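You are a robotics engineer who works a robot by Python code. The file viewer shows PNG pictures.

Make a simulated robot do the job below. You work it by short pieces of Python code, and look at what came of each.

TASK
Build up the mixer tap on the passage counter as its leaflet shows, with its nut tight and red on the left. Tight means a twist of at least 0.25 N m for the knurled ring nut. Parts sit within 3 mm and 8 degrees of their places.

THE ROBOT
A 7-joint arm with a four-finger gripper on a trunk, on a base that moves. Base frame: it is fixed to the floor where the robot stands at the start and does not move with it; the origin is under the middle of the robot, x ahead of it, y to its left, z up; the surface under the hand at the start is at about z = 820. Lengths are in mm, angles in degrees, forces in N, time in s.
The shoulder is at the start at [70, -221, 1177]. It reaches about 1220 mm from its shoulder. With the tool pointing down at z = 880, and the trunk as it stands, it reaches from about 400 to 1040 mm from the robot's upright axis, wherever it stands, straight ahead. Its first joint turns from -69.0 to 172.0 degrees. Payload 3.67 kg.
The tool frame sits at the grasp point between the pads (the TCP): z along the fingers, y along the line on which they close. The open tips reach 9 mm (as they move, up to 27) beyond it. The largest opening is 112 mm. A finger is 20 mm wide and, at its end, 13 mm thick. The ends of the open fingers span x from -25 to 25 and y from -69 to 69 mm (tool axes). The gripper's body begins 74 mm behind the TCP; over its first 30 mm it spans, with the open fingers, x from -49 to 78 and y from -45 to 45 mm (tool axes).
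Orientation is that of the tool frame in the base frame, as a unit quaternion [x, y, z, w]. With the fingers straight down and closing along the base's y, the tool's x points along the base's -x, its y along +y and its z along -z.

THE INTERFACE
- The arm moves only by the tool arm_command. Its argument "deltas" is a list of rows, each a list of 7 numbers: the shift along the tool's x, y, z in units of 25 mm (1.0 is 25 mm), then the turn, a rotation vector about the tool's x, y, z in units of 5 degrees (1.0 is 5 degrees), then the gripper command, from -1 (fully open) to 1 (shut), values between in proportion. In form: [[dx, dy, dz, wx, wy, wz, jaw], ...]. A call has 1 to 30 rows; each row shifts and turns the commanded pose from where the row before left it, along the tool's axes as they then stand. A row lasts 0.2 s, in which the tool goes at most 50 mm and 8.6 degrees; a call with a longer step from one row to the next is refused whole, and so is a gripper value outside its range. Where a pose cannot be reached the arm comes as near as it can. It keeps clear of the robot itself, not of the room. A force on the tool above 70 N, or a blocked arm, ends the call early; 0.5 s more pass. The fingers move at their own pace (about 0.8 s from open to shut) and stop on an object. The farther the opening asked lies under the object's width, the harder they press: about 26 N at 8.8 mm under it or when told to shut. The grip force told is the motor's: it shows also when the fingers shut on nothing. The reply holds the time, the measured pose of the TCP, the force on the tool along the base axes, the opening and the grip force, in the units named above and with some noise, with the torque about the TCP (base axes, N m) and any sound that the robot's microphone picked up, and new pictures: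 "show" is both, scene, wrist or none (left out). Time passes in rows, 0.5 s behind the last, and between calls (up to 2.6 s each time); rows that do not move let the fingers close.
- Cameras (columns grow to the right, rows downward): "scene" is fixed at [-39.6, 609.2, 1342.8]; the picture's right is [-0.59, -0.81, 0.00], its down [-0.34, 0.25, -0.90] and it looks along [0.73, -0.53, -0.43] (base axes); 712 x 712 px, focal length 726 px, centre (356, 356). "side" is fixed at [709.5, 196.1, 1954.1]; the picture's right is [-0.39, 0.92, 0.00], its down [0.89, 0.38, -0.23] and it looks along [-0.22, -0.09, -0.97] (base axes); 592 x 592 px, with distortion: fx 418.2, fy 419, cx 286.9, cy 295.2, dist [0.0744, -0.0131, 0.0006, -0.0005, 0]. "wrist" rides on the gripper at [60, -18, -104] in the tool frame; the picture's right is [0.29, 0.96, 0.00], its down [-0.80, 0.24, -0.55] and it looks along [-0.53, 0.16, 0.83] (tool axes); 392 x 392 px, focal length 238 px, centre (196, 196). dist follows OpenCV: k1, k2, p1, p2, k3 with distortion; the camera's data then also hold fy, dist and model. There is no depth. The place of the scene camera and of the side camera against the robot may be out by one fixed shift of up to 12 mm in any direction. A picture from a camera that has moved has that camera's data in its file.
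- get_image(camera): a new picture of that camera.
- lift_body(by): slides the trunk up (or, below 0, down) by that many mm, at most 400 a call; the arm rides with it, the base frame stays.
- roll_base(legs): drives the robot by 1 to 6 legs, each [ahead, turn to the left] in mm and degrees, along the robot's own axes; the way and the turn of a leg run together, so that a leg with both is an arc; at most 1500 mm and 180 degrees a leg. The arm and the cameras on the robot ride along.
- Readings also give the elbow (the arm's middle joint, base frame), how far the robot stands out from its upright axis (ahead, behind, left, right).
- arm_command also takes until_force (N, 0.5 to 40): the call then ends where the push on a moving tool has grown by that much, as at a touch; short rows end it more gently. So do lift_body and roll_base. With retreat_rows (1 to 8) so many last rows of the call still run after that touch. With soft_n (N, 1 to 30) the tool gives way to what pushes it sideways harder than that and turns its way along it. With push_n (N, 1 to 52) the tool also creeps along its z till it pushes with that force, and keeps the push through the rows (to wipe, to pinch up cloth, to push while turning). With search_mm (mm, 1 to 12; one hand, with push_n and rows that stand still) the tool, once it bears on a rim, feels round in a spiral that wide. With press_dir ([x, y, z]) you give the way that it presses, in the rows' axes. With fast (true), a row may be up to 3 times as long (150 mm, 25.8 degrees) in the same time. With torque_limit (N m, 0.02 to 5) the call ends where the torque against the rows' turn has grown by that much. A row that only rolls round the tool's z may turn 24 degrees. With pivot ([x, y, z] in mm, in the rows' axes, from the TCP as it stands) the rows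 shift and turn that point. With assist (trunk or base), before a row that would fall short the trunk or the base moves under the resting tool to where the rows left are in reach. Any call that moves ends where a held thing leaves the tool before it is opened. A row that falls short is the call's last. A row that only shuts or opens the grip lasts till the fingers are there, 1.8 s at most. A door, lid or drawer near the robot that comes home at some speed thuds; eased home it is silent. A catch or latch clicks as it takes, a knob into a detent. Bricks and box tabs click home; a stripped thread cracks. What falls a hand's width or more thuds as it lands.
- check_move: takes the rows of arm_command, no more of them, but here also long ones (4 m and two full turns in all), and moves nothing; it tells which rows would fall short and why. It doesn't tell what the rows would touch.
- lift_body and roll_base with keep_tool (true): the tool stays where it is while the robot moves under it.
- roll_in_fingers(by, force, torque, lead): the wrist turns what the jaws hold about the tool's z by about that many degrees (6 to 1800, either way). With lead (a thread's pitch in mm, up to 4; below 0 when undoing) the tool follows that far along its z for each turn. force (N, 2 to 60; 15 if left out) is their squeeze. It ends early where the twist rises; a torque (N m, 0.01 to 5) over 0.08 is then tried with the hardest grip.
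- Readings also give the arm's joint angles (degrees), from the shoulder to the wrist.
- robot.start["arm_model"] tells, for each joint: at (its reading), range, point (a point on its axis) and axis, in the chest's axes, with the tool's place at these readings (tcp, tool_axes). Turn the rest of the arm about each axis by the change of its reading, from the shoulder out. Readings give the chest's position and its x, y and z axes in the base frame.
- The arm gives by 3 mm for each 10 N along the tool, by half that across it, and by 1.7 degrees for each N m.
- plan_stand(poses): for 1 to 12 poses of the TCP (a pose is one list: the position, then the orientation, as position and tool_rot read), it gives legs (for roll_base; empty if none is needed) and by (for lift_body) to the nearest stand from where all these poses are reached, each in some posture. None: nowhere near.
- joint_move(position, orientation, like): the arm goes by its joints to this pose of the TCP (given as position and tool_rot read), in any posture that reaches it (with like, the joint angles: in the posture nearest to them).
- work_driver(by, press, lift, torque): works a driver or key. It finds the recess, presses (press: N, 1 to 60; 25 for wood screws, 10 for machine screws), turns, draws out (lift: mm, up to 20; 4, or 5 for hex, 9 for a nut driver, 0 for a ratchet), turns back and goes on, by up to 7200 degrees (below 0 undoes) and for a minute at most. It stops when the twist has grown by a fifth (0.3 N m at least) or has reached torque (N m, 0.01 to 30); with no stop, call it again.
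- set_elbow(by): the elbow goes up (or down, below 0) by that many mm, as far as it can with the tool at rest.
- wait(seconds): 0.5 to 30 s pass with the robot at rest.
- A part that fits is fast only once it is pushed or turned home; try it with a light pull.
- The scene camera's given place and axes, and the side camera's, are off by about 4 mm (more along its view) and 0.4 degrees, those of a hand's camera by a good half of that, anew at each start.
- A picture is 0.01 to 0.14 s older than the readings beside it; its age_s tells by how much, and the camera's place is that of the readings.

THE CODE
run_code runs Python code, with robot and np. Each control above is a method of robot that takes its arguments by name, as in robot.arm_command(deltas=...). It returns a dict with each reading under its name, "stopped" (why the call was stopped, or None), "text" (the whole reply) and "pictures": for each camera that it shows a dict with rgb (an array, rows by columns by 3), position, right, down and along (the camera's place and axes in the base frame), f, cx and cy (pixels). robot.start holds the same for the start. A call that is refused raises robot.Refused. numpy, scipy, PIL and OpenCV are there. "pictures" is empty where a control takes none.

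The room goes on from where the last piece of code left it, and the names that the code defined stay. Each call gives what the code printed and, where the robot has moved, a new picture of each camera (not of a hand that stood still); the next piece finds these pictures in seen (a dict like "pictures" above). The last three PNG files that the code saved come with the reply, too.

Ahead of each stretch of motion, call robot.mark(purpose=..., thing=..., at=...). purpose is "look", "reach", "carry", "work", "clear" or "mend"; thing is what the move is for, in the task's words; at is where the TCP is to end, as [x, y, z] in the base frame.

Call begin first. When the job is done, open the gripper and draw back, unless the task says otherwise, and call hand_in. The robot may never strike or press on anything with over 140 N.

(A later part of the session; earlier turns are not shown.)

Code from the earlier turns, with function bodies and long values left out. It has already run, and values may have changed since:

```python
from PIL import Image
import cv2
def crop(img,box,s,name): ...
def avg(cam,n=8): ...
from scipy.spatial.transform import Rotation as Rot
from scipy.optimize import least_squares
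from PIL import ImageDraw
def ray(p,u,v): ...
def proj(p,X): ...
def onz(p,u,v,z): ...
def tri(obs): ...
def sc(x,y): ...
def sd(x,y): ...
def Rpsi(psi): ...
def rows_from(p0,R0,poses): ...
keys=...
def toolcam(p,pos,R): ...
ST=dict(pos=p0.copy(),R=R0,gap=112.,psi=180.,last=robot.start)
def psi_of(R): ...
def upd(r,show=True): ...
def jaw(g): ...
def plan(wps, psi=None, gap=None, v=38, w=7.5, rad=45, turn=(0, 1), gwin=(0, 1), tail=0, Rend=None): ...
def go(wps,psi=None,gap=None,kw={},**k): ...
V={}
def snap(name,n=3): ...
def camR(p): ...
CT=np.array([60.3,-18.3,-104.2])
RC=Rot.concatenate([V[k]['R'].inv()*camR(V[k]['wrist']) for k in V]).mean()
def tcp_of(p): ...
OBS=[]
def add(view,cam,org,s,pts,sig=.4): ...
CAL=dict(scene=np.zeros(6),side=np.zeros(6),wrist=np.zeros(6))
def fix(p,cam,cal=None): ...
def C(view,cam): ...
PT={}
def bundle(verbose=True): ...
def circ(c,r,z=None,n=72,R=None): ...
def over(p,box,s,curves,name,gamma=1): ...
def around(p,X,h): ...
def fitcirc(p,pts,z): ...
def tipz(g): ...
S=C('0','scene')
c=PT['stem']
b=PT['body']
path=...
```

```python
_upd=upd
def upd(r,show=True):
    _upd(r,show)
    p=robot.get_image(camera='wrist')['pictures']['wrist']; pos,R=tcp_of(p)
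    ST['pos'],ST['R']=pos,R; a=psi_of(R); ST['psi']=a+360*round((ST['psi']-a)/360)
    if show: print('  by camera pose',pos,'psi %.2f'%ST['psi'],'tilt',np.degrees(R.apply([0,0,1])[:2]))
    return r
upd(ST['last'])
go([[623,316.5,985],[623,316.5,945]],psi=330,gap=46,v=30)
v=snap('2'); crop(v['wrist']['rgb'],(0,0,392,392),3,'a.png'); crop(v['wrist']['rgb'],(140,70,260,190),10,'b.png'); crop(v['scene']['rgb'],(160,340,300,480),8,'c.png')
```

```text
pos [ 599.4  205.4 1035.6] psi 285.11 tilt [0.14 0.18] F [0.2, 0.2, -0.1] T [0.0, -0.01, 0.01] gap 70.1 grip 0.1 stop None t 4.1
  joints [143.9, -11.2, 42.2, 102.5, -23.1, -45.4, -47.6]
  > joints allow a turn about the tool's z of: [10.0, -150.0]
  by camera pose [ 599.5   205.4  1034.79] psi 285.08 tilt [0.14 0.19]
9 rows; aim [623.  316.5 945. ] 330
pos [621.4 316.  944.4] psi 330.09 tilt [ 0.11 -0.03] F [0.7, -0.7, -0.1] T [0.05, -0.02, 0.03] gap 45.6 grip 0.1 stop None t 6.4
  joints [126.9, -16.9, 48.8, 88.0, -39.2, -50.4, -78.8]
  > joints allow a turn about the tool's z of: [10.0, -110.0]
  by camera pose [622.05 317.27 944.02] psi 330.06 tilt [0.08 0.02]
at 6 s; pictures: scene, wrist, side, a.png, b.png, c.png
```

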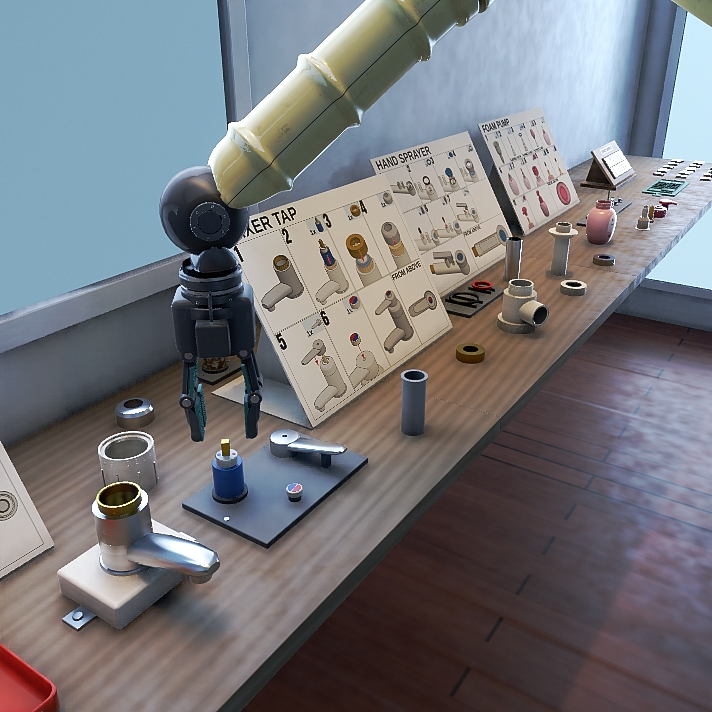

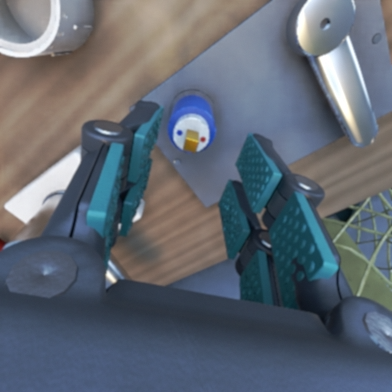

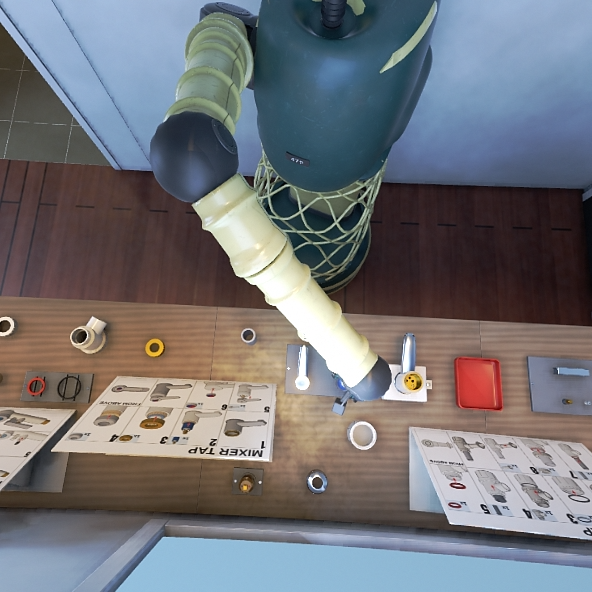

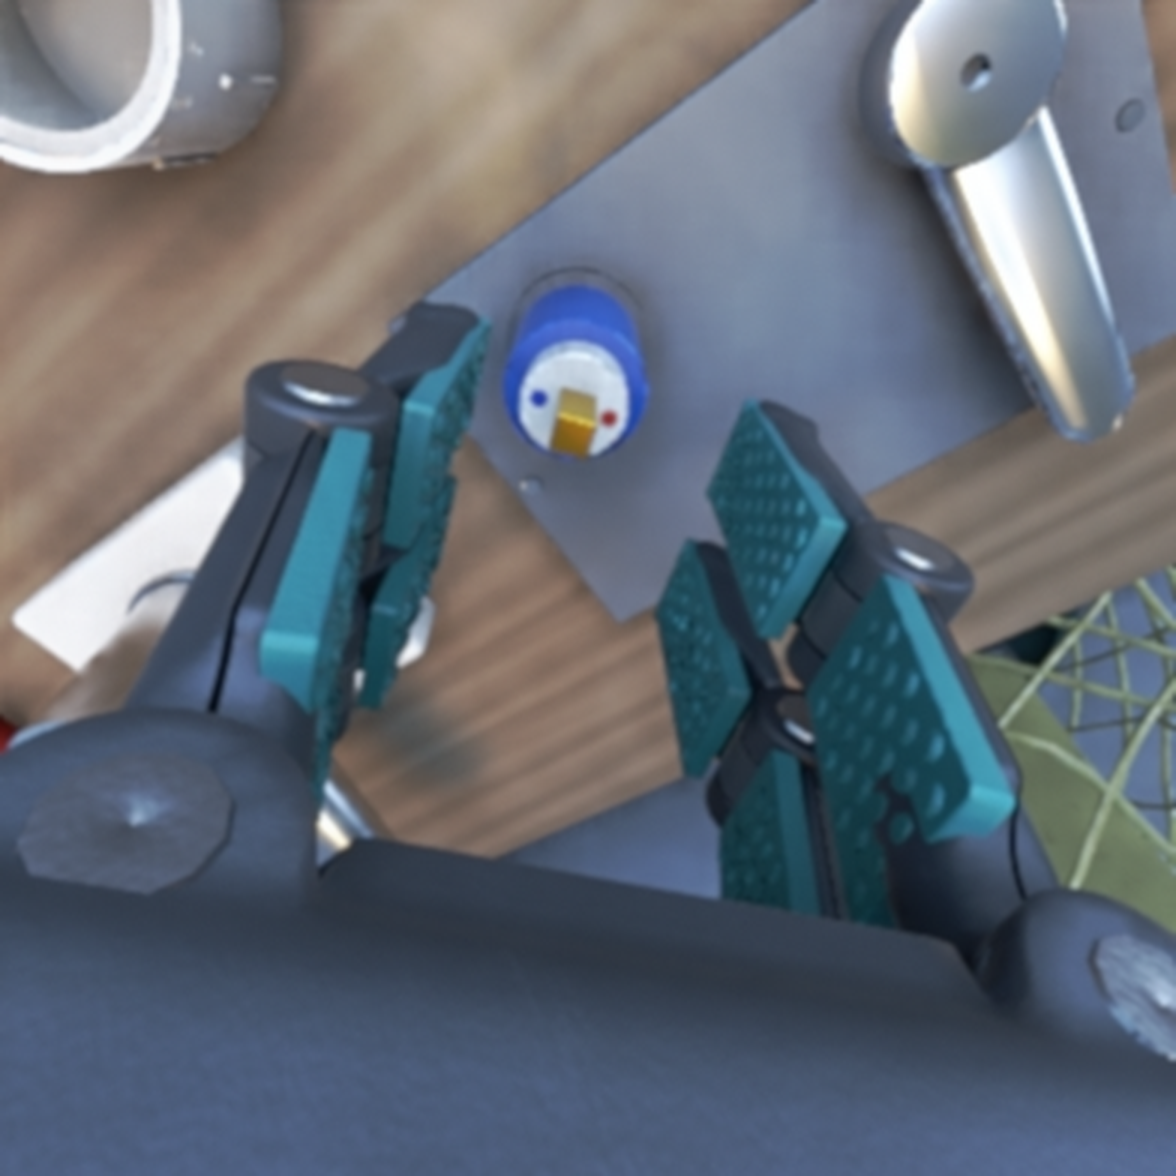

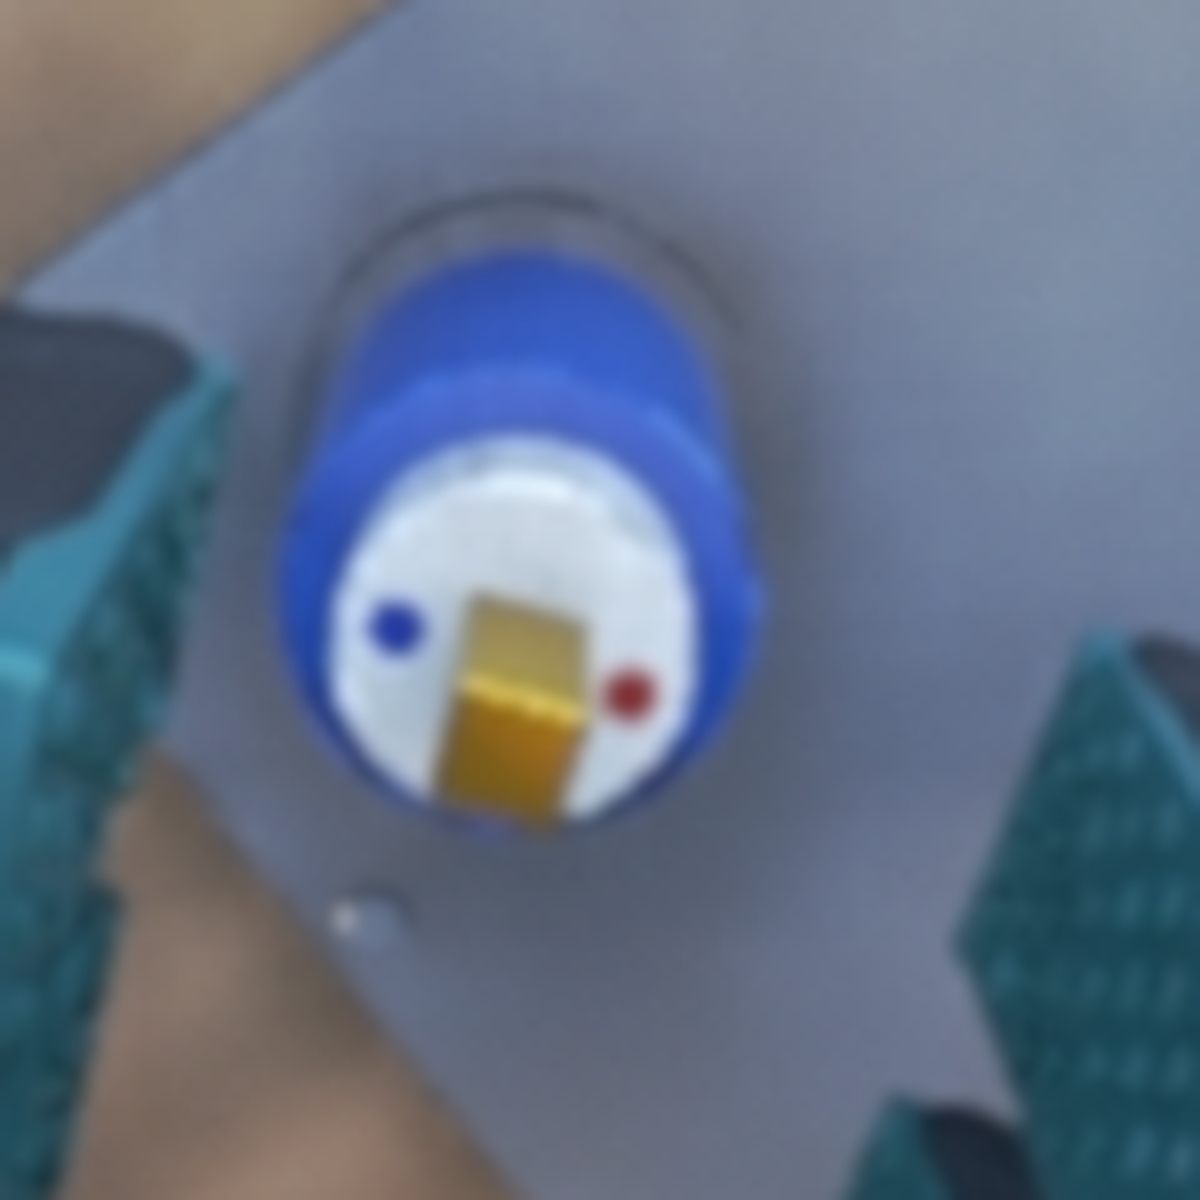

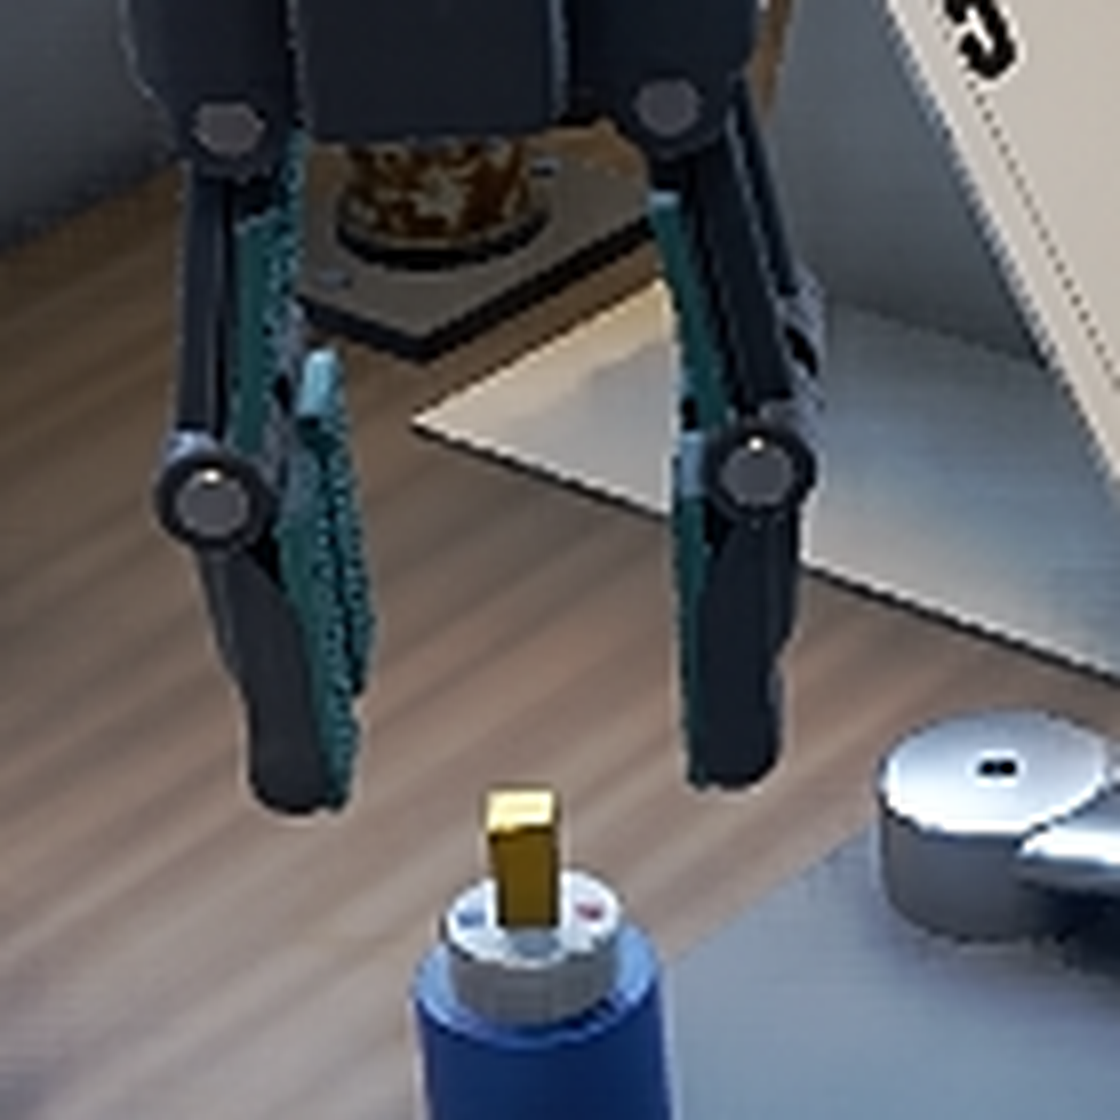

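```python
OBS[:]=[o for o in OBS if not(o[1]=='wrist' and o[2] in [('top',2,1),('top',-1,1)])]
add('2','wrist',(140,70),10,dict(blue=(396,629),red=(630,694),stem=(509,759),scr=(372,920)),.3)
add('2','wrist',(0,0),3,dict(lever=(976,72),scr2=(1130,116),c2=(620,622)),.5)
add('2','wrist',(0,0),3,{('tip',2,-1):(491,324),('tip',-1,-1):(456,477),('tip',2,1):(748,400),('tip',1,1):(706,493),('tip',-1,1):(686,540),('tip',-2,1):(655,613),('top',1,1):(757,634),('top',-2,1):(686,775),('kn',1,-1):(323,384),('kn',1,1):(917,553)},1)
add('2','scene',(160,340),8,{('kn',-1,-1):(213,503),('kn',-1,1):(757,472),('pin',-1,-1):(227,128),('pin',-1,1):(668,104),('tip',-2,-1):(348,806),('tip',-2,1):(690,786)},.5)
OBS[:]=[o for o in OBS if not(o[:3]==('0','scene','body'))]
add('0','scene',around(S,b-[0,0,10],40)[:2],14,dict(body=(540,446)),.3)
bundle()
W=C('2','wrist'); z=PT['red'][2]
a=onz(W,140+39.6,70+62.9,z); b_=onz(W,140+63.0,70+69.4,z); print((a+b_)/2,np.degrees(np.arctan2(*(b_-a)[1::-1]))%360)
def ortho(p,c,z,h,s,name,head=0,gamma=1):
    # picture of the plane z, 'head' is up in the picture, centred on c
    n=int(2*h*s); g=(np.arange(n)+.5)/s-h; A,B=np.meshgrid(g,g); a=np.radians(head); up=np.array([np.cos(a),np.sin(a)]); rt=np.array([up[1],-up[0]])
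    P=np.stack([c[0]+A*rt[0]-B*up[0],c[1]+A*rt[1]-B*up[1],A*0+z],-1).reshape(-1,3); uv=(proj(p,P)-.5).reshape(n,n,2).astype(np.float32)
    im=Image.fromarray(cv2.remap((255*(p['rgb']/255.)**gamma).astype(np.uint8),uv[...,0],uv[...,1],cv2.INTER_CUBIC)); d=ImageDraw.Draw(im)
    for k in range(-int(h//10),int(h//10)+1):
        for l in range(-int(h//10),int(h//10)+1):
            x,y=n/2+k*10*s,n/2+l*10*s; e=6 if k==l==0 else 2; d.line([x-e,y,x+e,y],fill='lime'); d.line([x,y-e,x,y+e],fill='lime')
    if name: im.save(name)
    return im
ortho(W,(a+b_)/2,PT['stem'][2],20,20,'a.png',330)
ortho(C('0','side'),PT['body']-[30,10,0],858,100,5,'b.png',20)
ortho(C('0','scene'),PT['body'],858,80,6,'c.png',20)
for u,v in (('c2','c1'),('c3','c2'),('c3','c4'),('bolt1','bolt2'),('scr2','scr')): print(u,v,np.degrees(np.arctan2(*(PT[v]-PT[u])[1::-1])))
```

```text
rms 0.7727897798579775 {'scene': array([ 4.16, -4.52, -7.36, -0.3 , -0.75,  0.16]), 'side': array([-11.25,  -6.94, -11.38,  -0.48,   0.33,   0.02]), 'wrist': array([ 0.81,  1.17,  3.81, -0.07, -0.01,  0.12])} [0.22 1.59 2.4  0.1  0.07 0.09]
hand [  5.64  24.49   1.06  45.44  25.6   13.84  49.01  26.44  28.64 -80.84]
tip [(111.9, np.float64(6.1), np.float64(2.89)), (70.1, np.float64(20.31), np.float64(2.89)), (45.6, np.float64(24.07), np.float64(2.9))]
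blue [628.84 326.48 883.65] [0.27 0.23 2.95]
body [561.42 461.97 925.64] [1.15 0.45 3.  ]
bolt1 [584.64 400.35 821.87] [0.74 1.54 3.88]
bolt2 [539.36 525.46 824.94] [1.24 0.56 3.16]
btn [570.65 261.45 842.73] [0.48 0.43 2.98]
c1 [642.67 373.15 826.05] [1.13 0.63 3.12]
c2 [519.61 327.66 827.31] [0.5  0.43 2.97]
c3 [588.73 140.74 827.59] [0.45 0.48 3.03]
c4 [708.79 184.7  831.51] [1.05 0.64 5.15]
cup [725.47 402.76 875.05] [1.89 0.97 3.32]
dome [872.84 343.25 847.36] [2.   0.96 3.34]
l1 [ 837.51  209.18 1087.84] [2.23 1.45 3.18]
l2 [ 982.85 -189.1  1086.17] [1.92 1.74 3.41]
l3 [ 841.81 -238.67  826.64] [1.21 0.86 3.31]
l4 [699.02 155.01 823.64] [1.7  1.29 3.4 ]
lever [667.47 216.9  849.63] [0.35 0.4  2.98]
nut [ 736.61 -181.58  837.7 ] [0.88 0.7  3.05]
pipe [616.72  42.54 905.59] [1.58 1.48 3.26]
red [620.41 311.62 883.3 ] [0.26 0.22 2.94]
scr [583.31 344.43 828.47] [0.34 0.32 2.97]
scr2 [647.47 168.8  828.3 ] [0.4  0.51 3.  ]
stem [624.65 318.99 901.58] [0.27 0.21 2.94]
big ('1', 'wrist', ('top', 1, 1)) [-2.03 -0.66]
big ('1', 'wrist', ('top', -2, 1)) [-2.25  0.33]
big ('1', 'wrist', ('kn', 1, 1)) [ 1.24 -3.48]
big ('0', 'scene', ('tip', 2, -1)) [-2.25  0.06]
big ('2', 'wrist', ('top', -2, 1)) [-2.06 -0.27]
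[624.55 319.06 883.3 ] 240.75161944858183
c2 c1 20.28736737592536
c3 c2 110.29350251267687
c3 c4 20.107692086518647
bolt1 bolt2 109.89556173380896
scr2 scr 110.0679620326011
at 6 s; pictures: a.png, b.png, c.png
```

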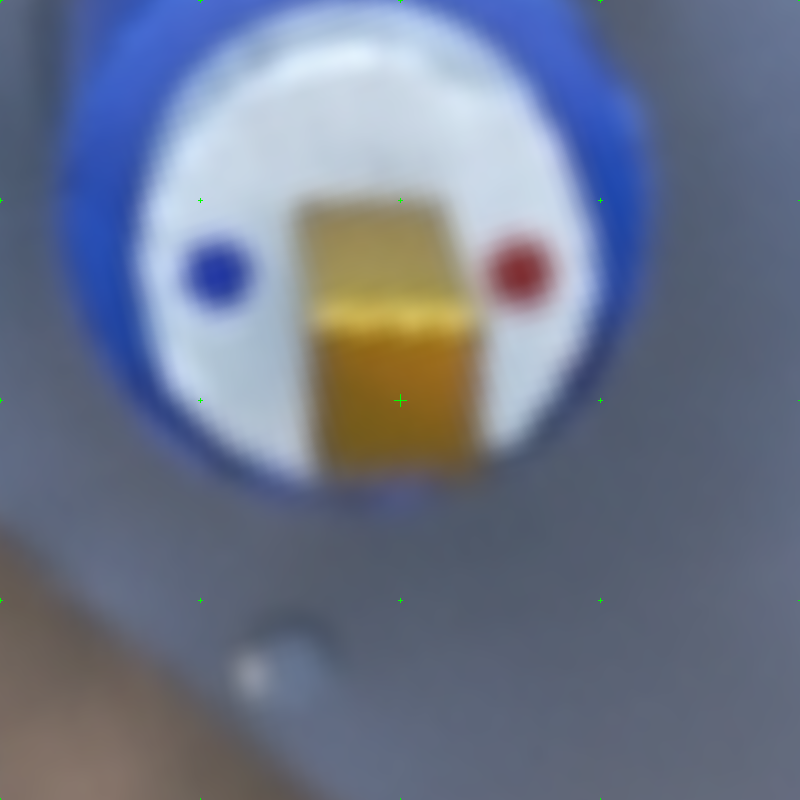

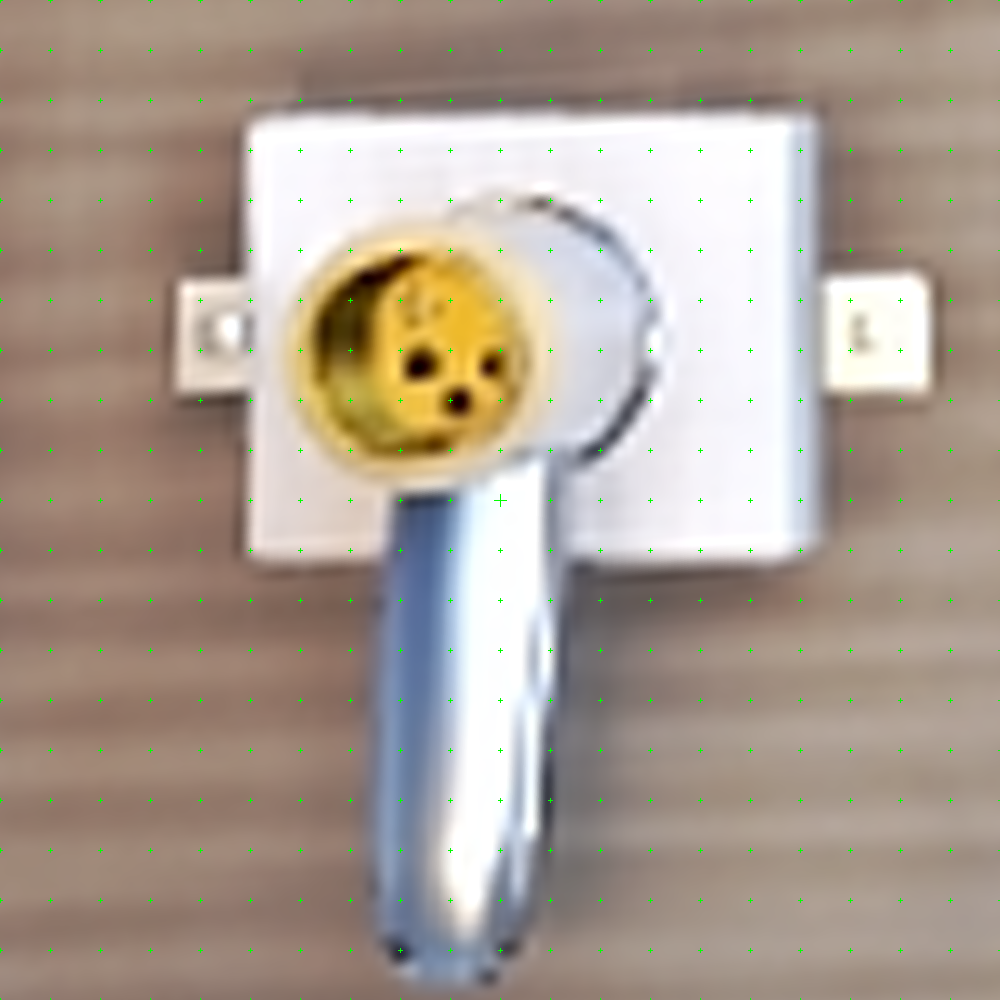

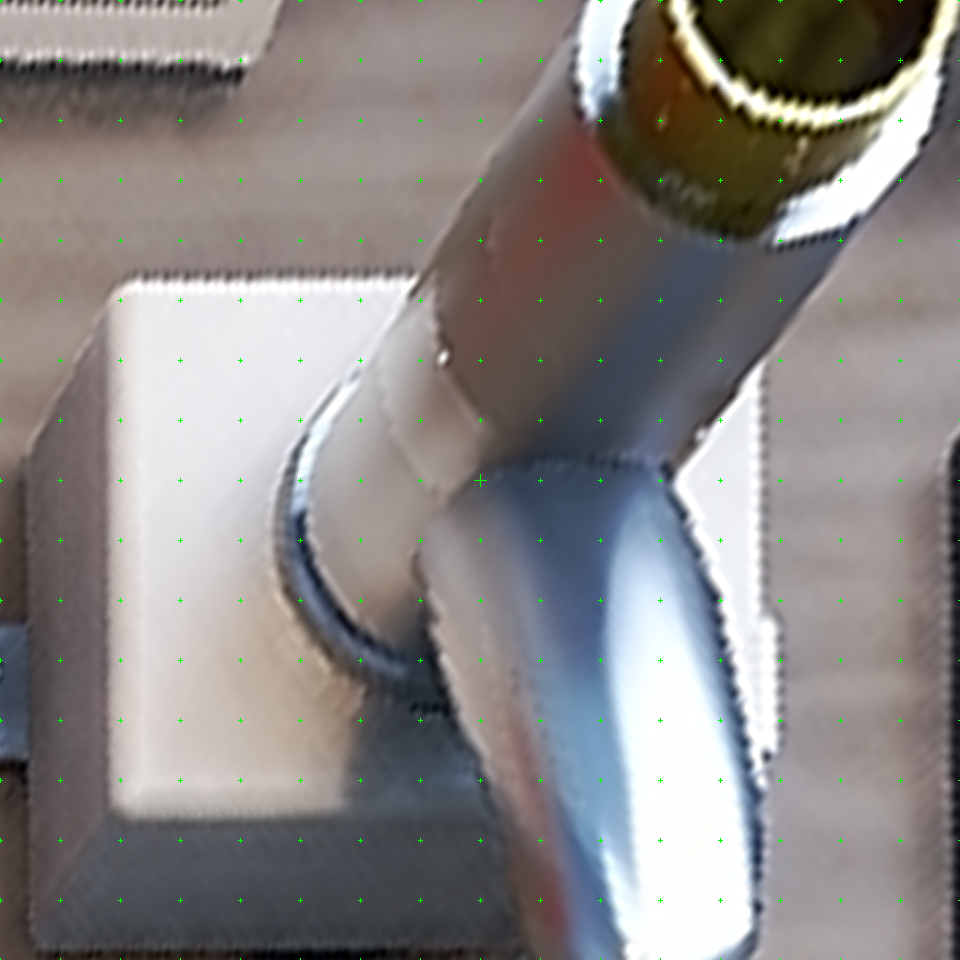

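```python
TM=24.6
def tipz(g): return TM-55.5+np.sqrt(55.5**2-(g/2-15.0)**2)
go([[624.6,319.0,900.3]],psi=330.6,v=14)
v=snap('3'); crop(v['wrist']['rgb'],(130,90,290,250),7,'b.png'); crop(v['scene']['rgb'],(180,410,280,510),11,'c.png')
```

```text
6 rows; aim [624.6 319.  900.3] 330.6
pos [624.9 317.3 904.2] psi 330.56 tilt [-0.31 -0.27] F [0.5, -0.1, 1.0] T [-0.01, -0.02, -0.01] gap 45.6 grip 0.0 stop None t 8.0
  joints [120.9, -16.3, 49.8, 86.8, -46.4, -51.1, -75.3]
  > joints allow a turn about the tool's z of: [20.0, -110.0]
  by camera pose [625.71 318.41 902.41] psi 330.50 tilt [-0.27 -0.36]
at 8 s; pictures: scene, wrist, side, b.png, c.png
```

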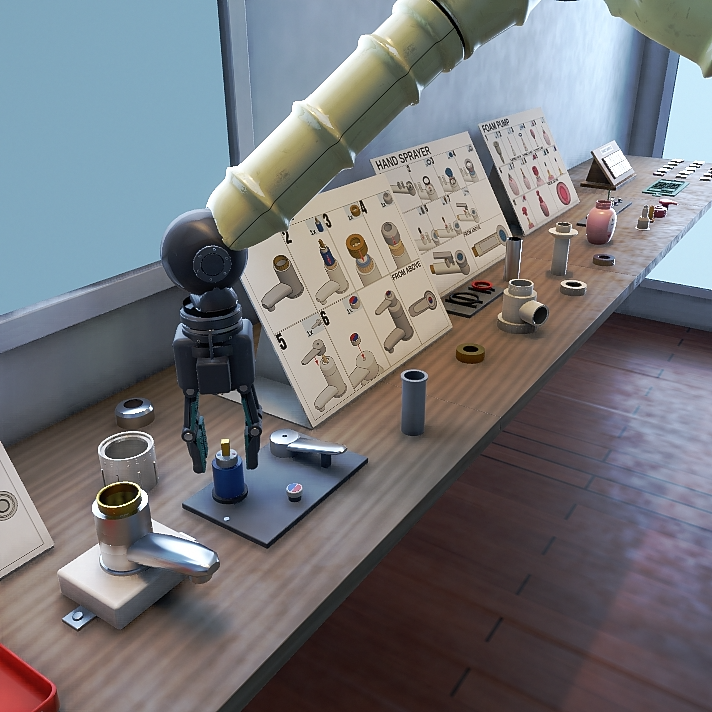

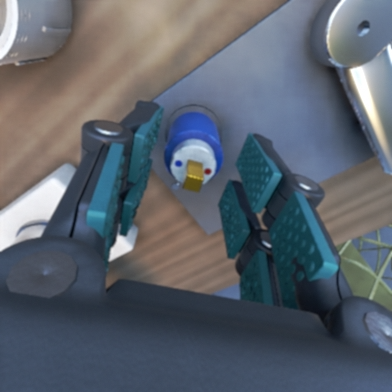

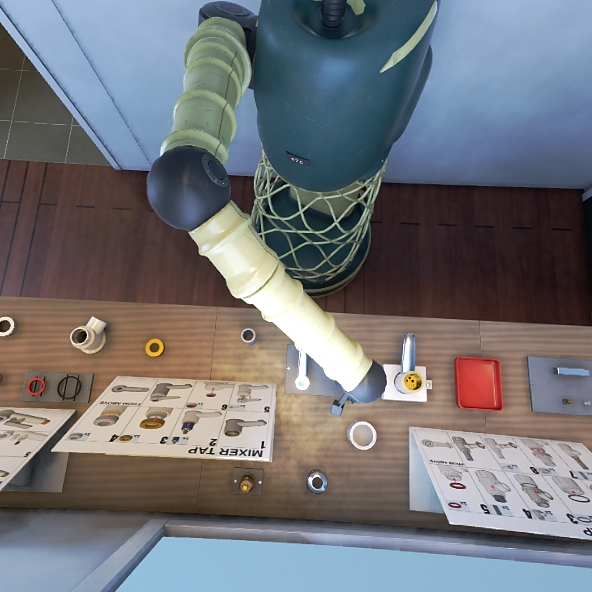

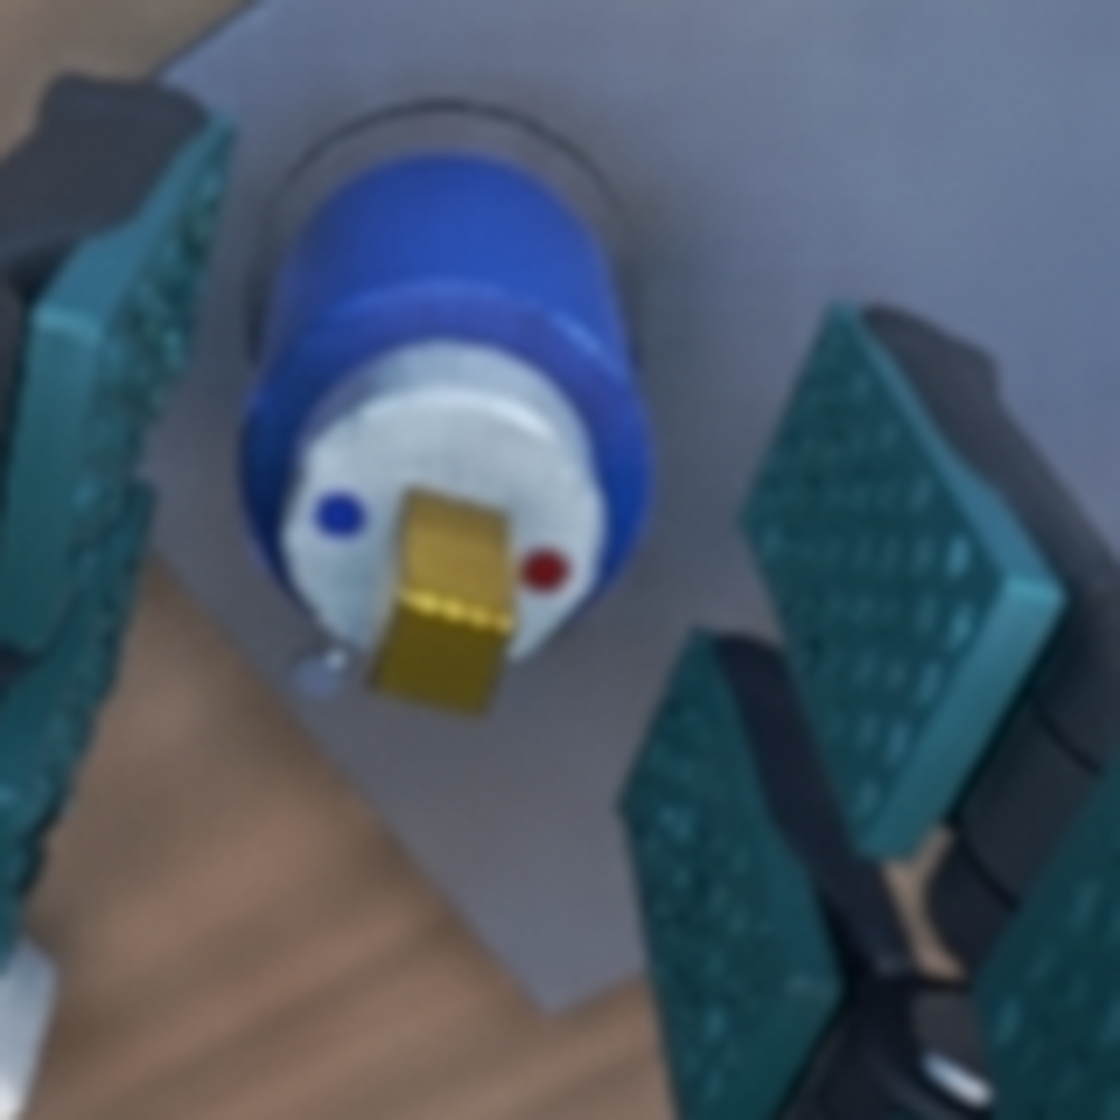

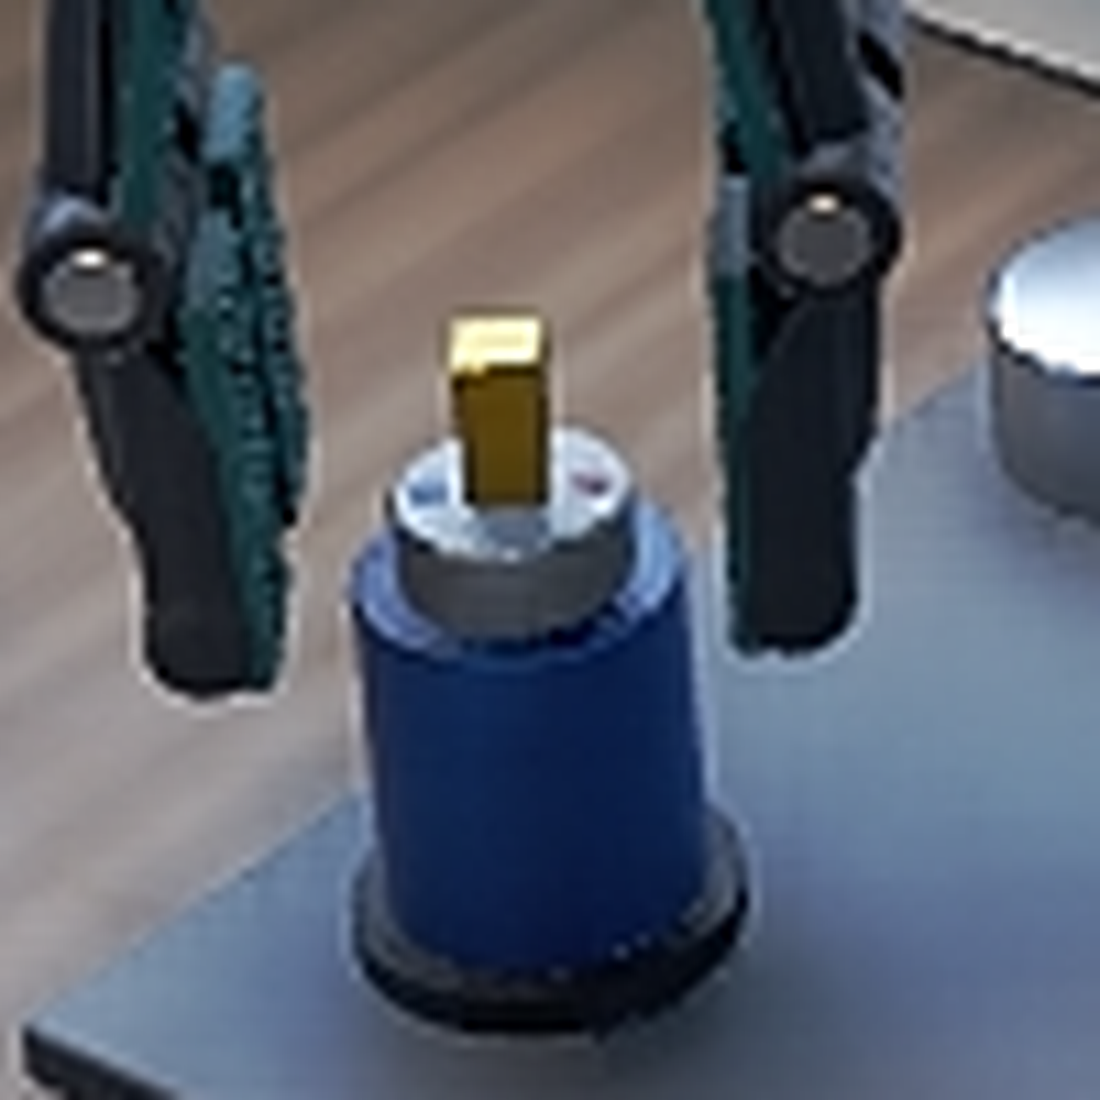

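```python
add('3','wrist',(130,90),7,dict(blue=(340,514),red=(544,571),stem=(445,655),scr=(322,675),c2=(553,1018)),.3)
add('3','scene',(180,410),11,{('kn',-1,-1):(92,290),('kn',-1,1):(823,238),('tip',-2,-1):(280,688),('tip',-2,1):(732,652)},.5)
W=C('3','wrist')
for o in OBS:
    if o[:2]==('3','wrist'): print(o[2],onz(W,o[3],o[4],PT[o[2]][2])-PT[o[2]])
bundle(False)
for n in ('blue','red','stem','body'): print(n,PT[n])
print('cartridge in tool',ST['R'].inv().apply((PT['red']+PT['blue'])/2-ST['pos']))
```

```text
blue [0.05 0.11 0.  ]
red [-0.39  0.18  0.  ]
stem [0.11 0.   0.  ]
scr [-0.6  -0.14  0.  ]
c2 [-0.83  0.03  0.  ]
rms 0.7722349405037203 {'scene': array([ 4.17, -4.14, -7.1 , -0.27, -0.76,  0.17]), 'side': array([-11.04,  -7.19, -11.54,  -0.49,   0.32,   0.  ]), 'wrist': array([ 0.8 ,  1.19,  3.8 , -0.11, -0.01,  0.11])} [0.21 1.56 2.36 0.09 0.07 0.09]
hand [  5.65  24.48   0.98  45.42  25.58  13.74  49.09  26.47  28.62 -80.94]
tip [(111.9, np.float64(5.92), np.float64(2.82)), (70.1, np.float64(20.12), np.float64(2.82)), (45.6, np.float64(23.88), np.float64(2.82)), (45.6, np.float64(25.59), np.float64(2.85))]
big ('1', 'wrist', ('top', 1, 1)) [-2.09 -0.66]
big ('1', 'wrist', ('top', -2, 1)) [-2.34  0.34]
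big ('1', 'wrist', ('kn', 1, -1)) [0.26 2.07]
big ('1', 'wrist', ('kn', 1, 1)) [ 1.35 -3.3 ]
big ('1', 'scene', ('tip', 1, -1)) [ 2.   -0.45]
big ('0', 'scene', ('tip', 2, -1)) [-2.26  0.06]
big ('2', 'wrist', 'c2') [0.37 2.02]
big ('2', 'wrist', ('top', -2, 1)) [-2.17 -0.26]
blue [628.86 326.54 883.92]
red [620.28 311.73 883.77]
stem [624.68 319.01 901.74]
body [561.24 461.96 926.  ]
cartridge in tool [-1.33 -0.21 18.56]
at 8 s; pictures: none, as the robot has not moved
```

```python
def cmd(poses,show=True,**kw):
    rows=rows_from(ST['pos'],ST['R'],[(p,R if isinstance(R,Rot) else Rpsi(R),jaw(g)) for p,R,g in poses])
    r=robot.arm_command(deltas=rows,**kw); ST['gap']=poses[-1][2]
    if not isinstance(poses[-1][1],Rot): ST['psi']=poses[-1][1]
    return upd(r,show)
t=[624.6,319.1,900.2]
cmd([(t,330.6,40),(t,330.6,32),(t,330.6,0),(t,330.6,0)])
v=snap('4'); crop(v['wrist']['rgb'],(130,90,290,250),7,'b.png'); crop(v['scene']['rgb'],(180,410,280,510),11,'c.png')
```

```text
pos [624.2 317.9 900.3] psi 330.57 tilt [-0.11  0.03] F [0.3, -0.6, 3.2] T [-0.03, -0.03, -0.03] gap 22.6 grip 25.5 stop None t 9.2
  joints [121.0, -16.5, 49.7, 87.1, -46.7, -50.3, -74.9]
  > mean force: [0.48, -0.49, 1.91]
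  > joints allow a turn about the tool's z of: [20.0, -110.0]
  by camera pose [624.62 318.77 899.99] psi 330.54 tilt [0.12 0.08]
at 9 s; pictures: scene, wrist, side, b.png, c.png
```

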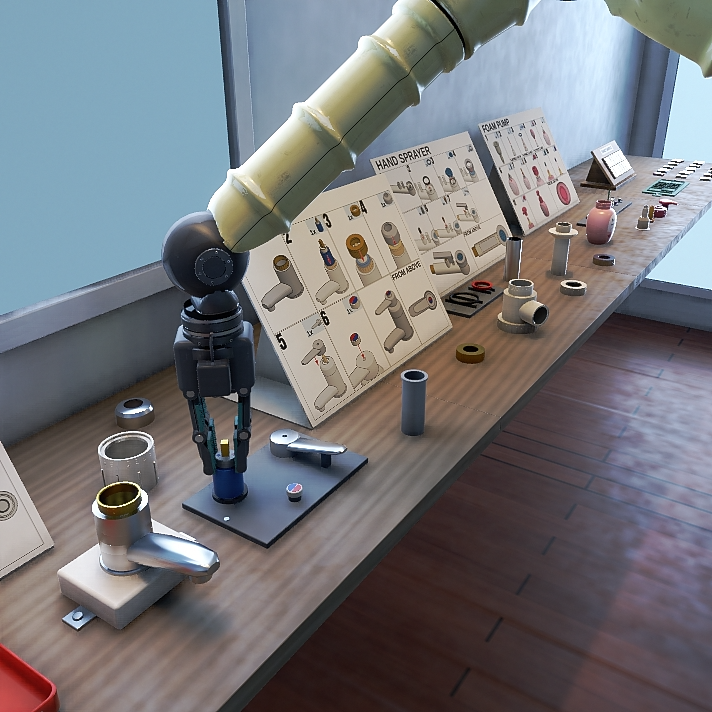

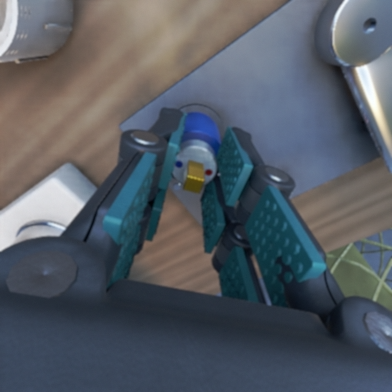

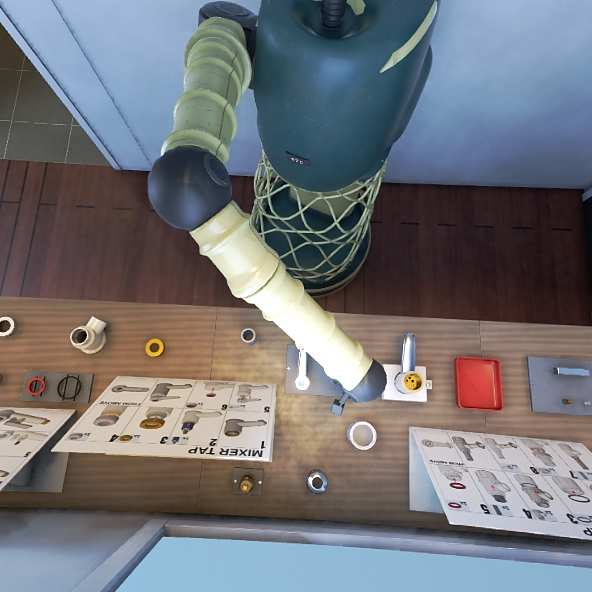

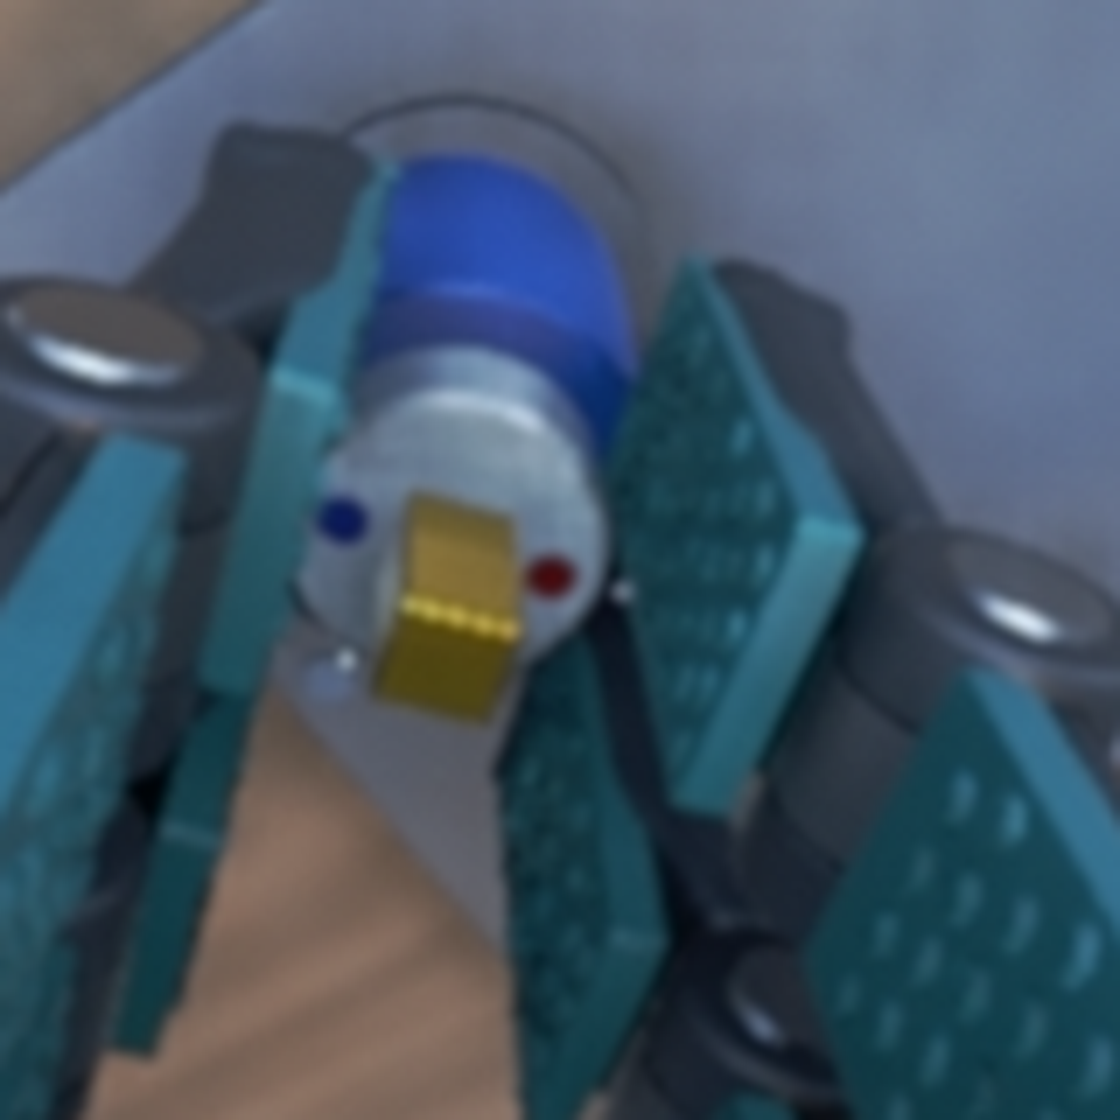

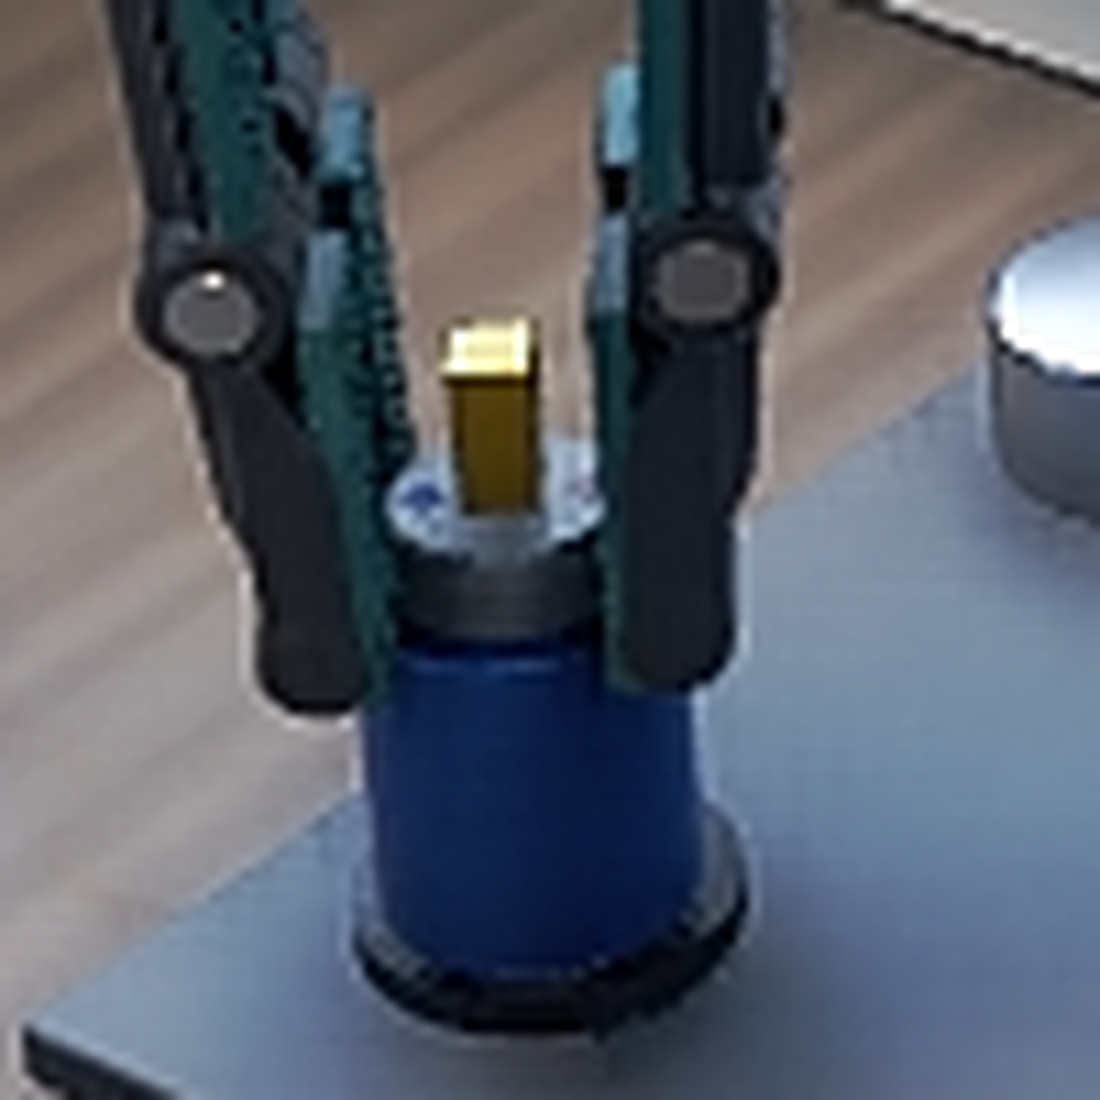

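```python
robot.mark(purpose='carry',thing='blue cartridge into the tap body',at=[561,462,955])
go([[624.6,318.8,985],[590,410,1032],[561.2,462,1032]],psi=200.2,v=30,rad=40,turn=(.1,1))
v=snap('5'); crop(v['wrist']['rgb'],(130,60,290,220),7,'b.png'); crop(v['scene']['rgb'],(50,390,190,530),8,'c.png')
```

```text
23 rows; aim [ 561.2  462.  1032. ] 200.2
pos [620.  332.5 984.4] psi 292.43 tilt [0.22 0.13] F [-0.3, 0.2, -0.8] T [0.02, 0.01, -0.01] gap 0.0 grip 21.2 stop stopped in row 9: the held thing left the tool; the commanded pose is now the measured one t 13.0
  joints [104.4, -5.1, 78.0, 86.5, -74.8, -77.9, -24.0]
  > joints allow a turn about the tool's z of: [210.0, -150.0]
  > stopped in row 9: the held thing left the tool; the commanded pose is now the measured one
  by camera pose [618.56 331.48 984.96] psi 292.43 tilt [0.21 0.13]
at 13 s; pictures: scene, wrist, side, b.png, c.png
```

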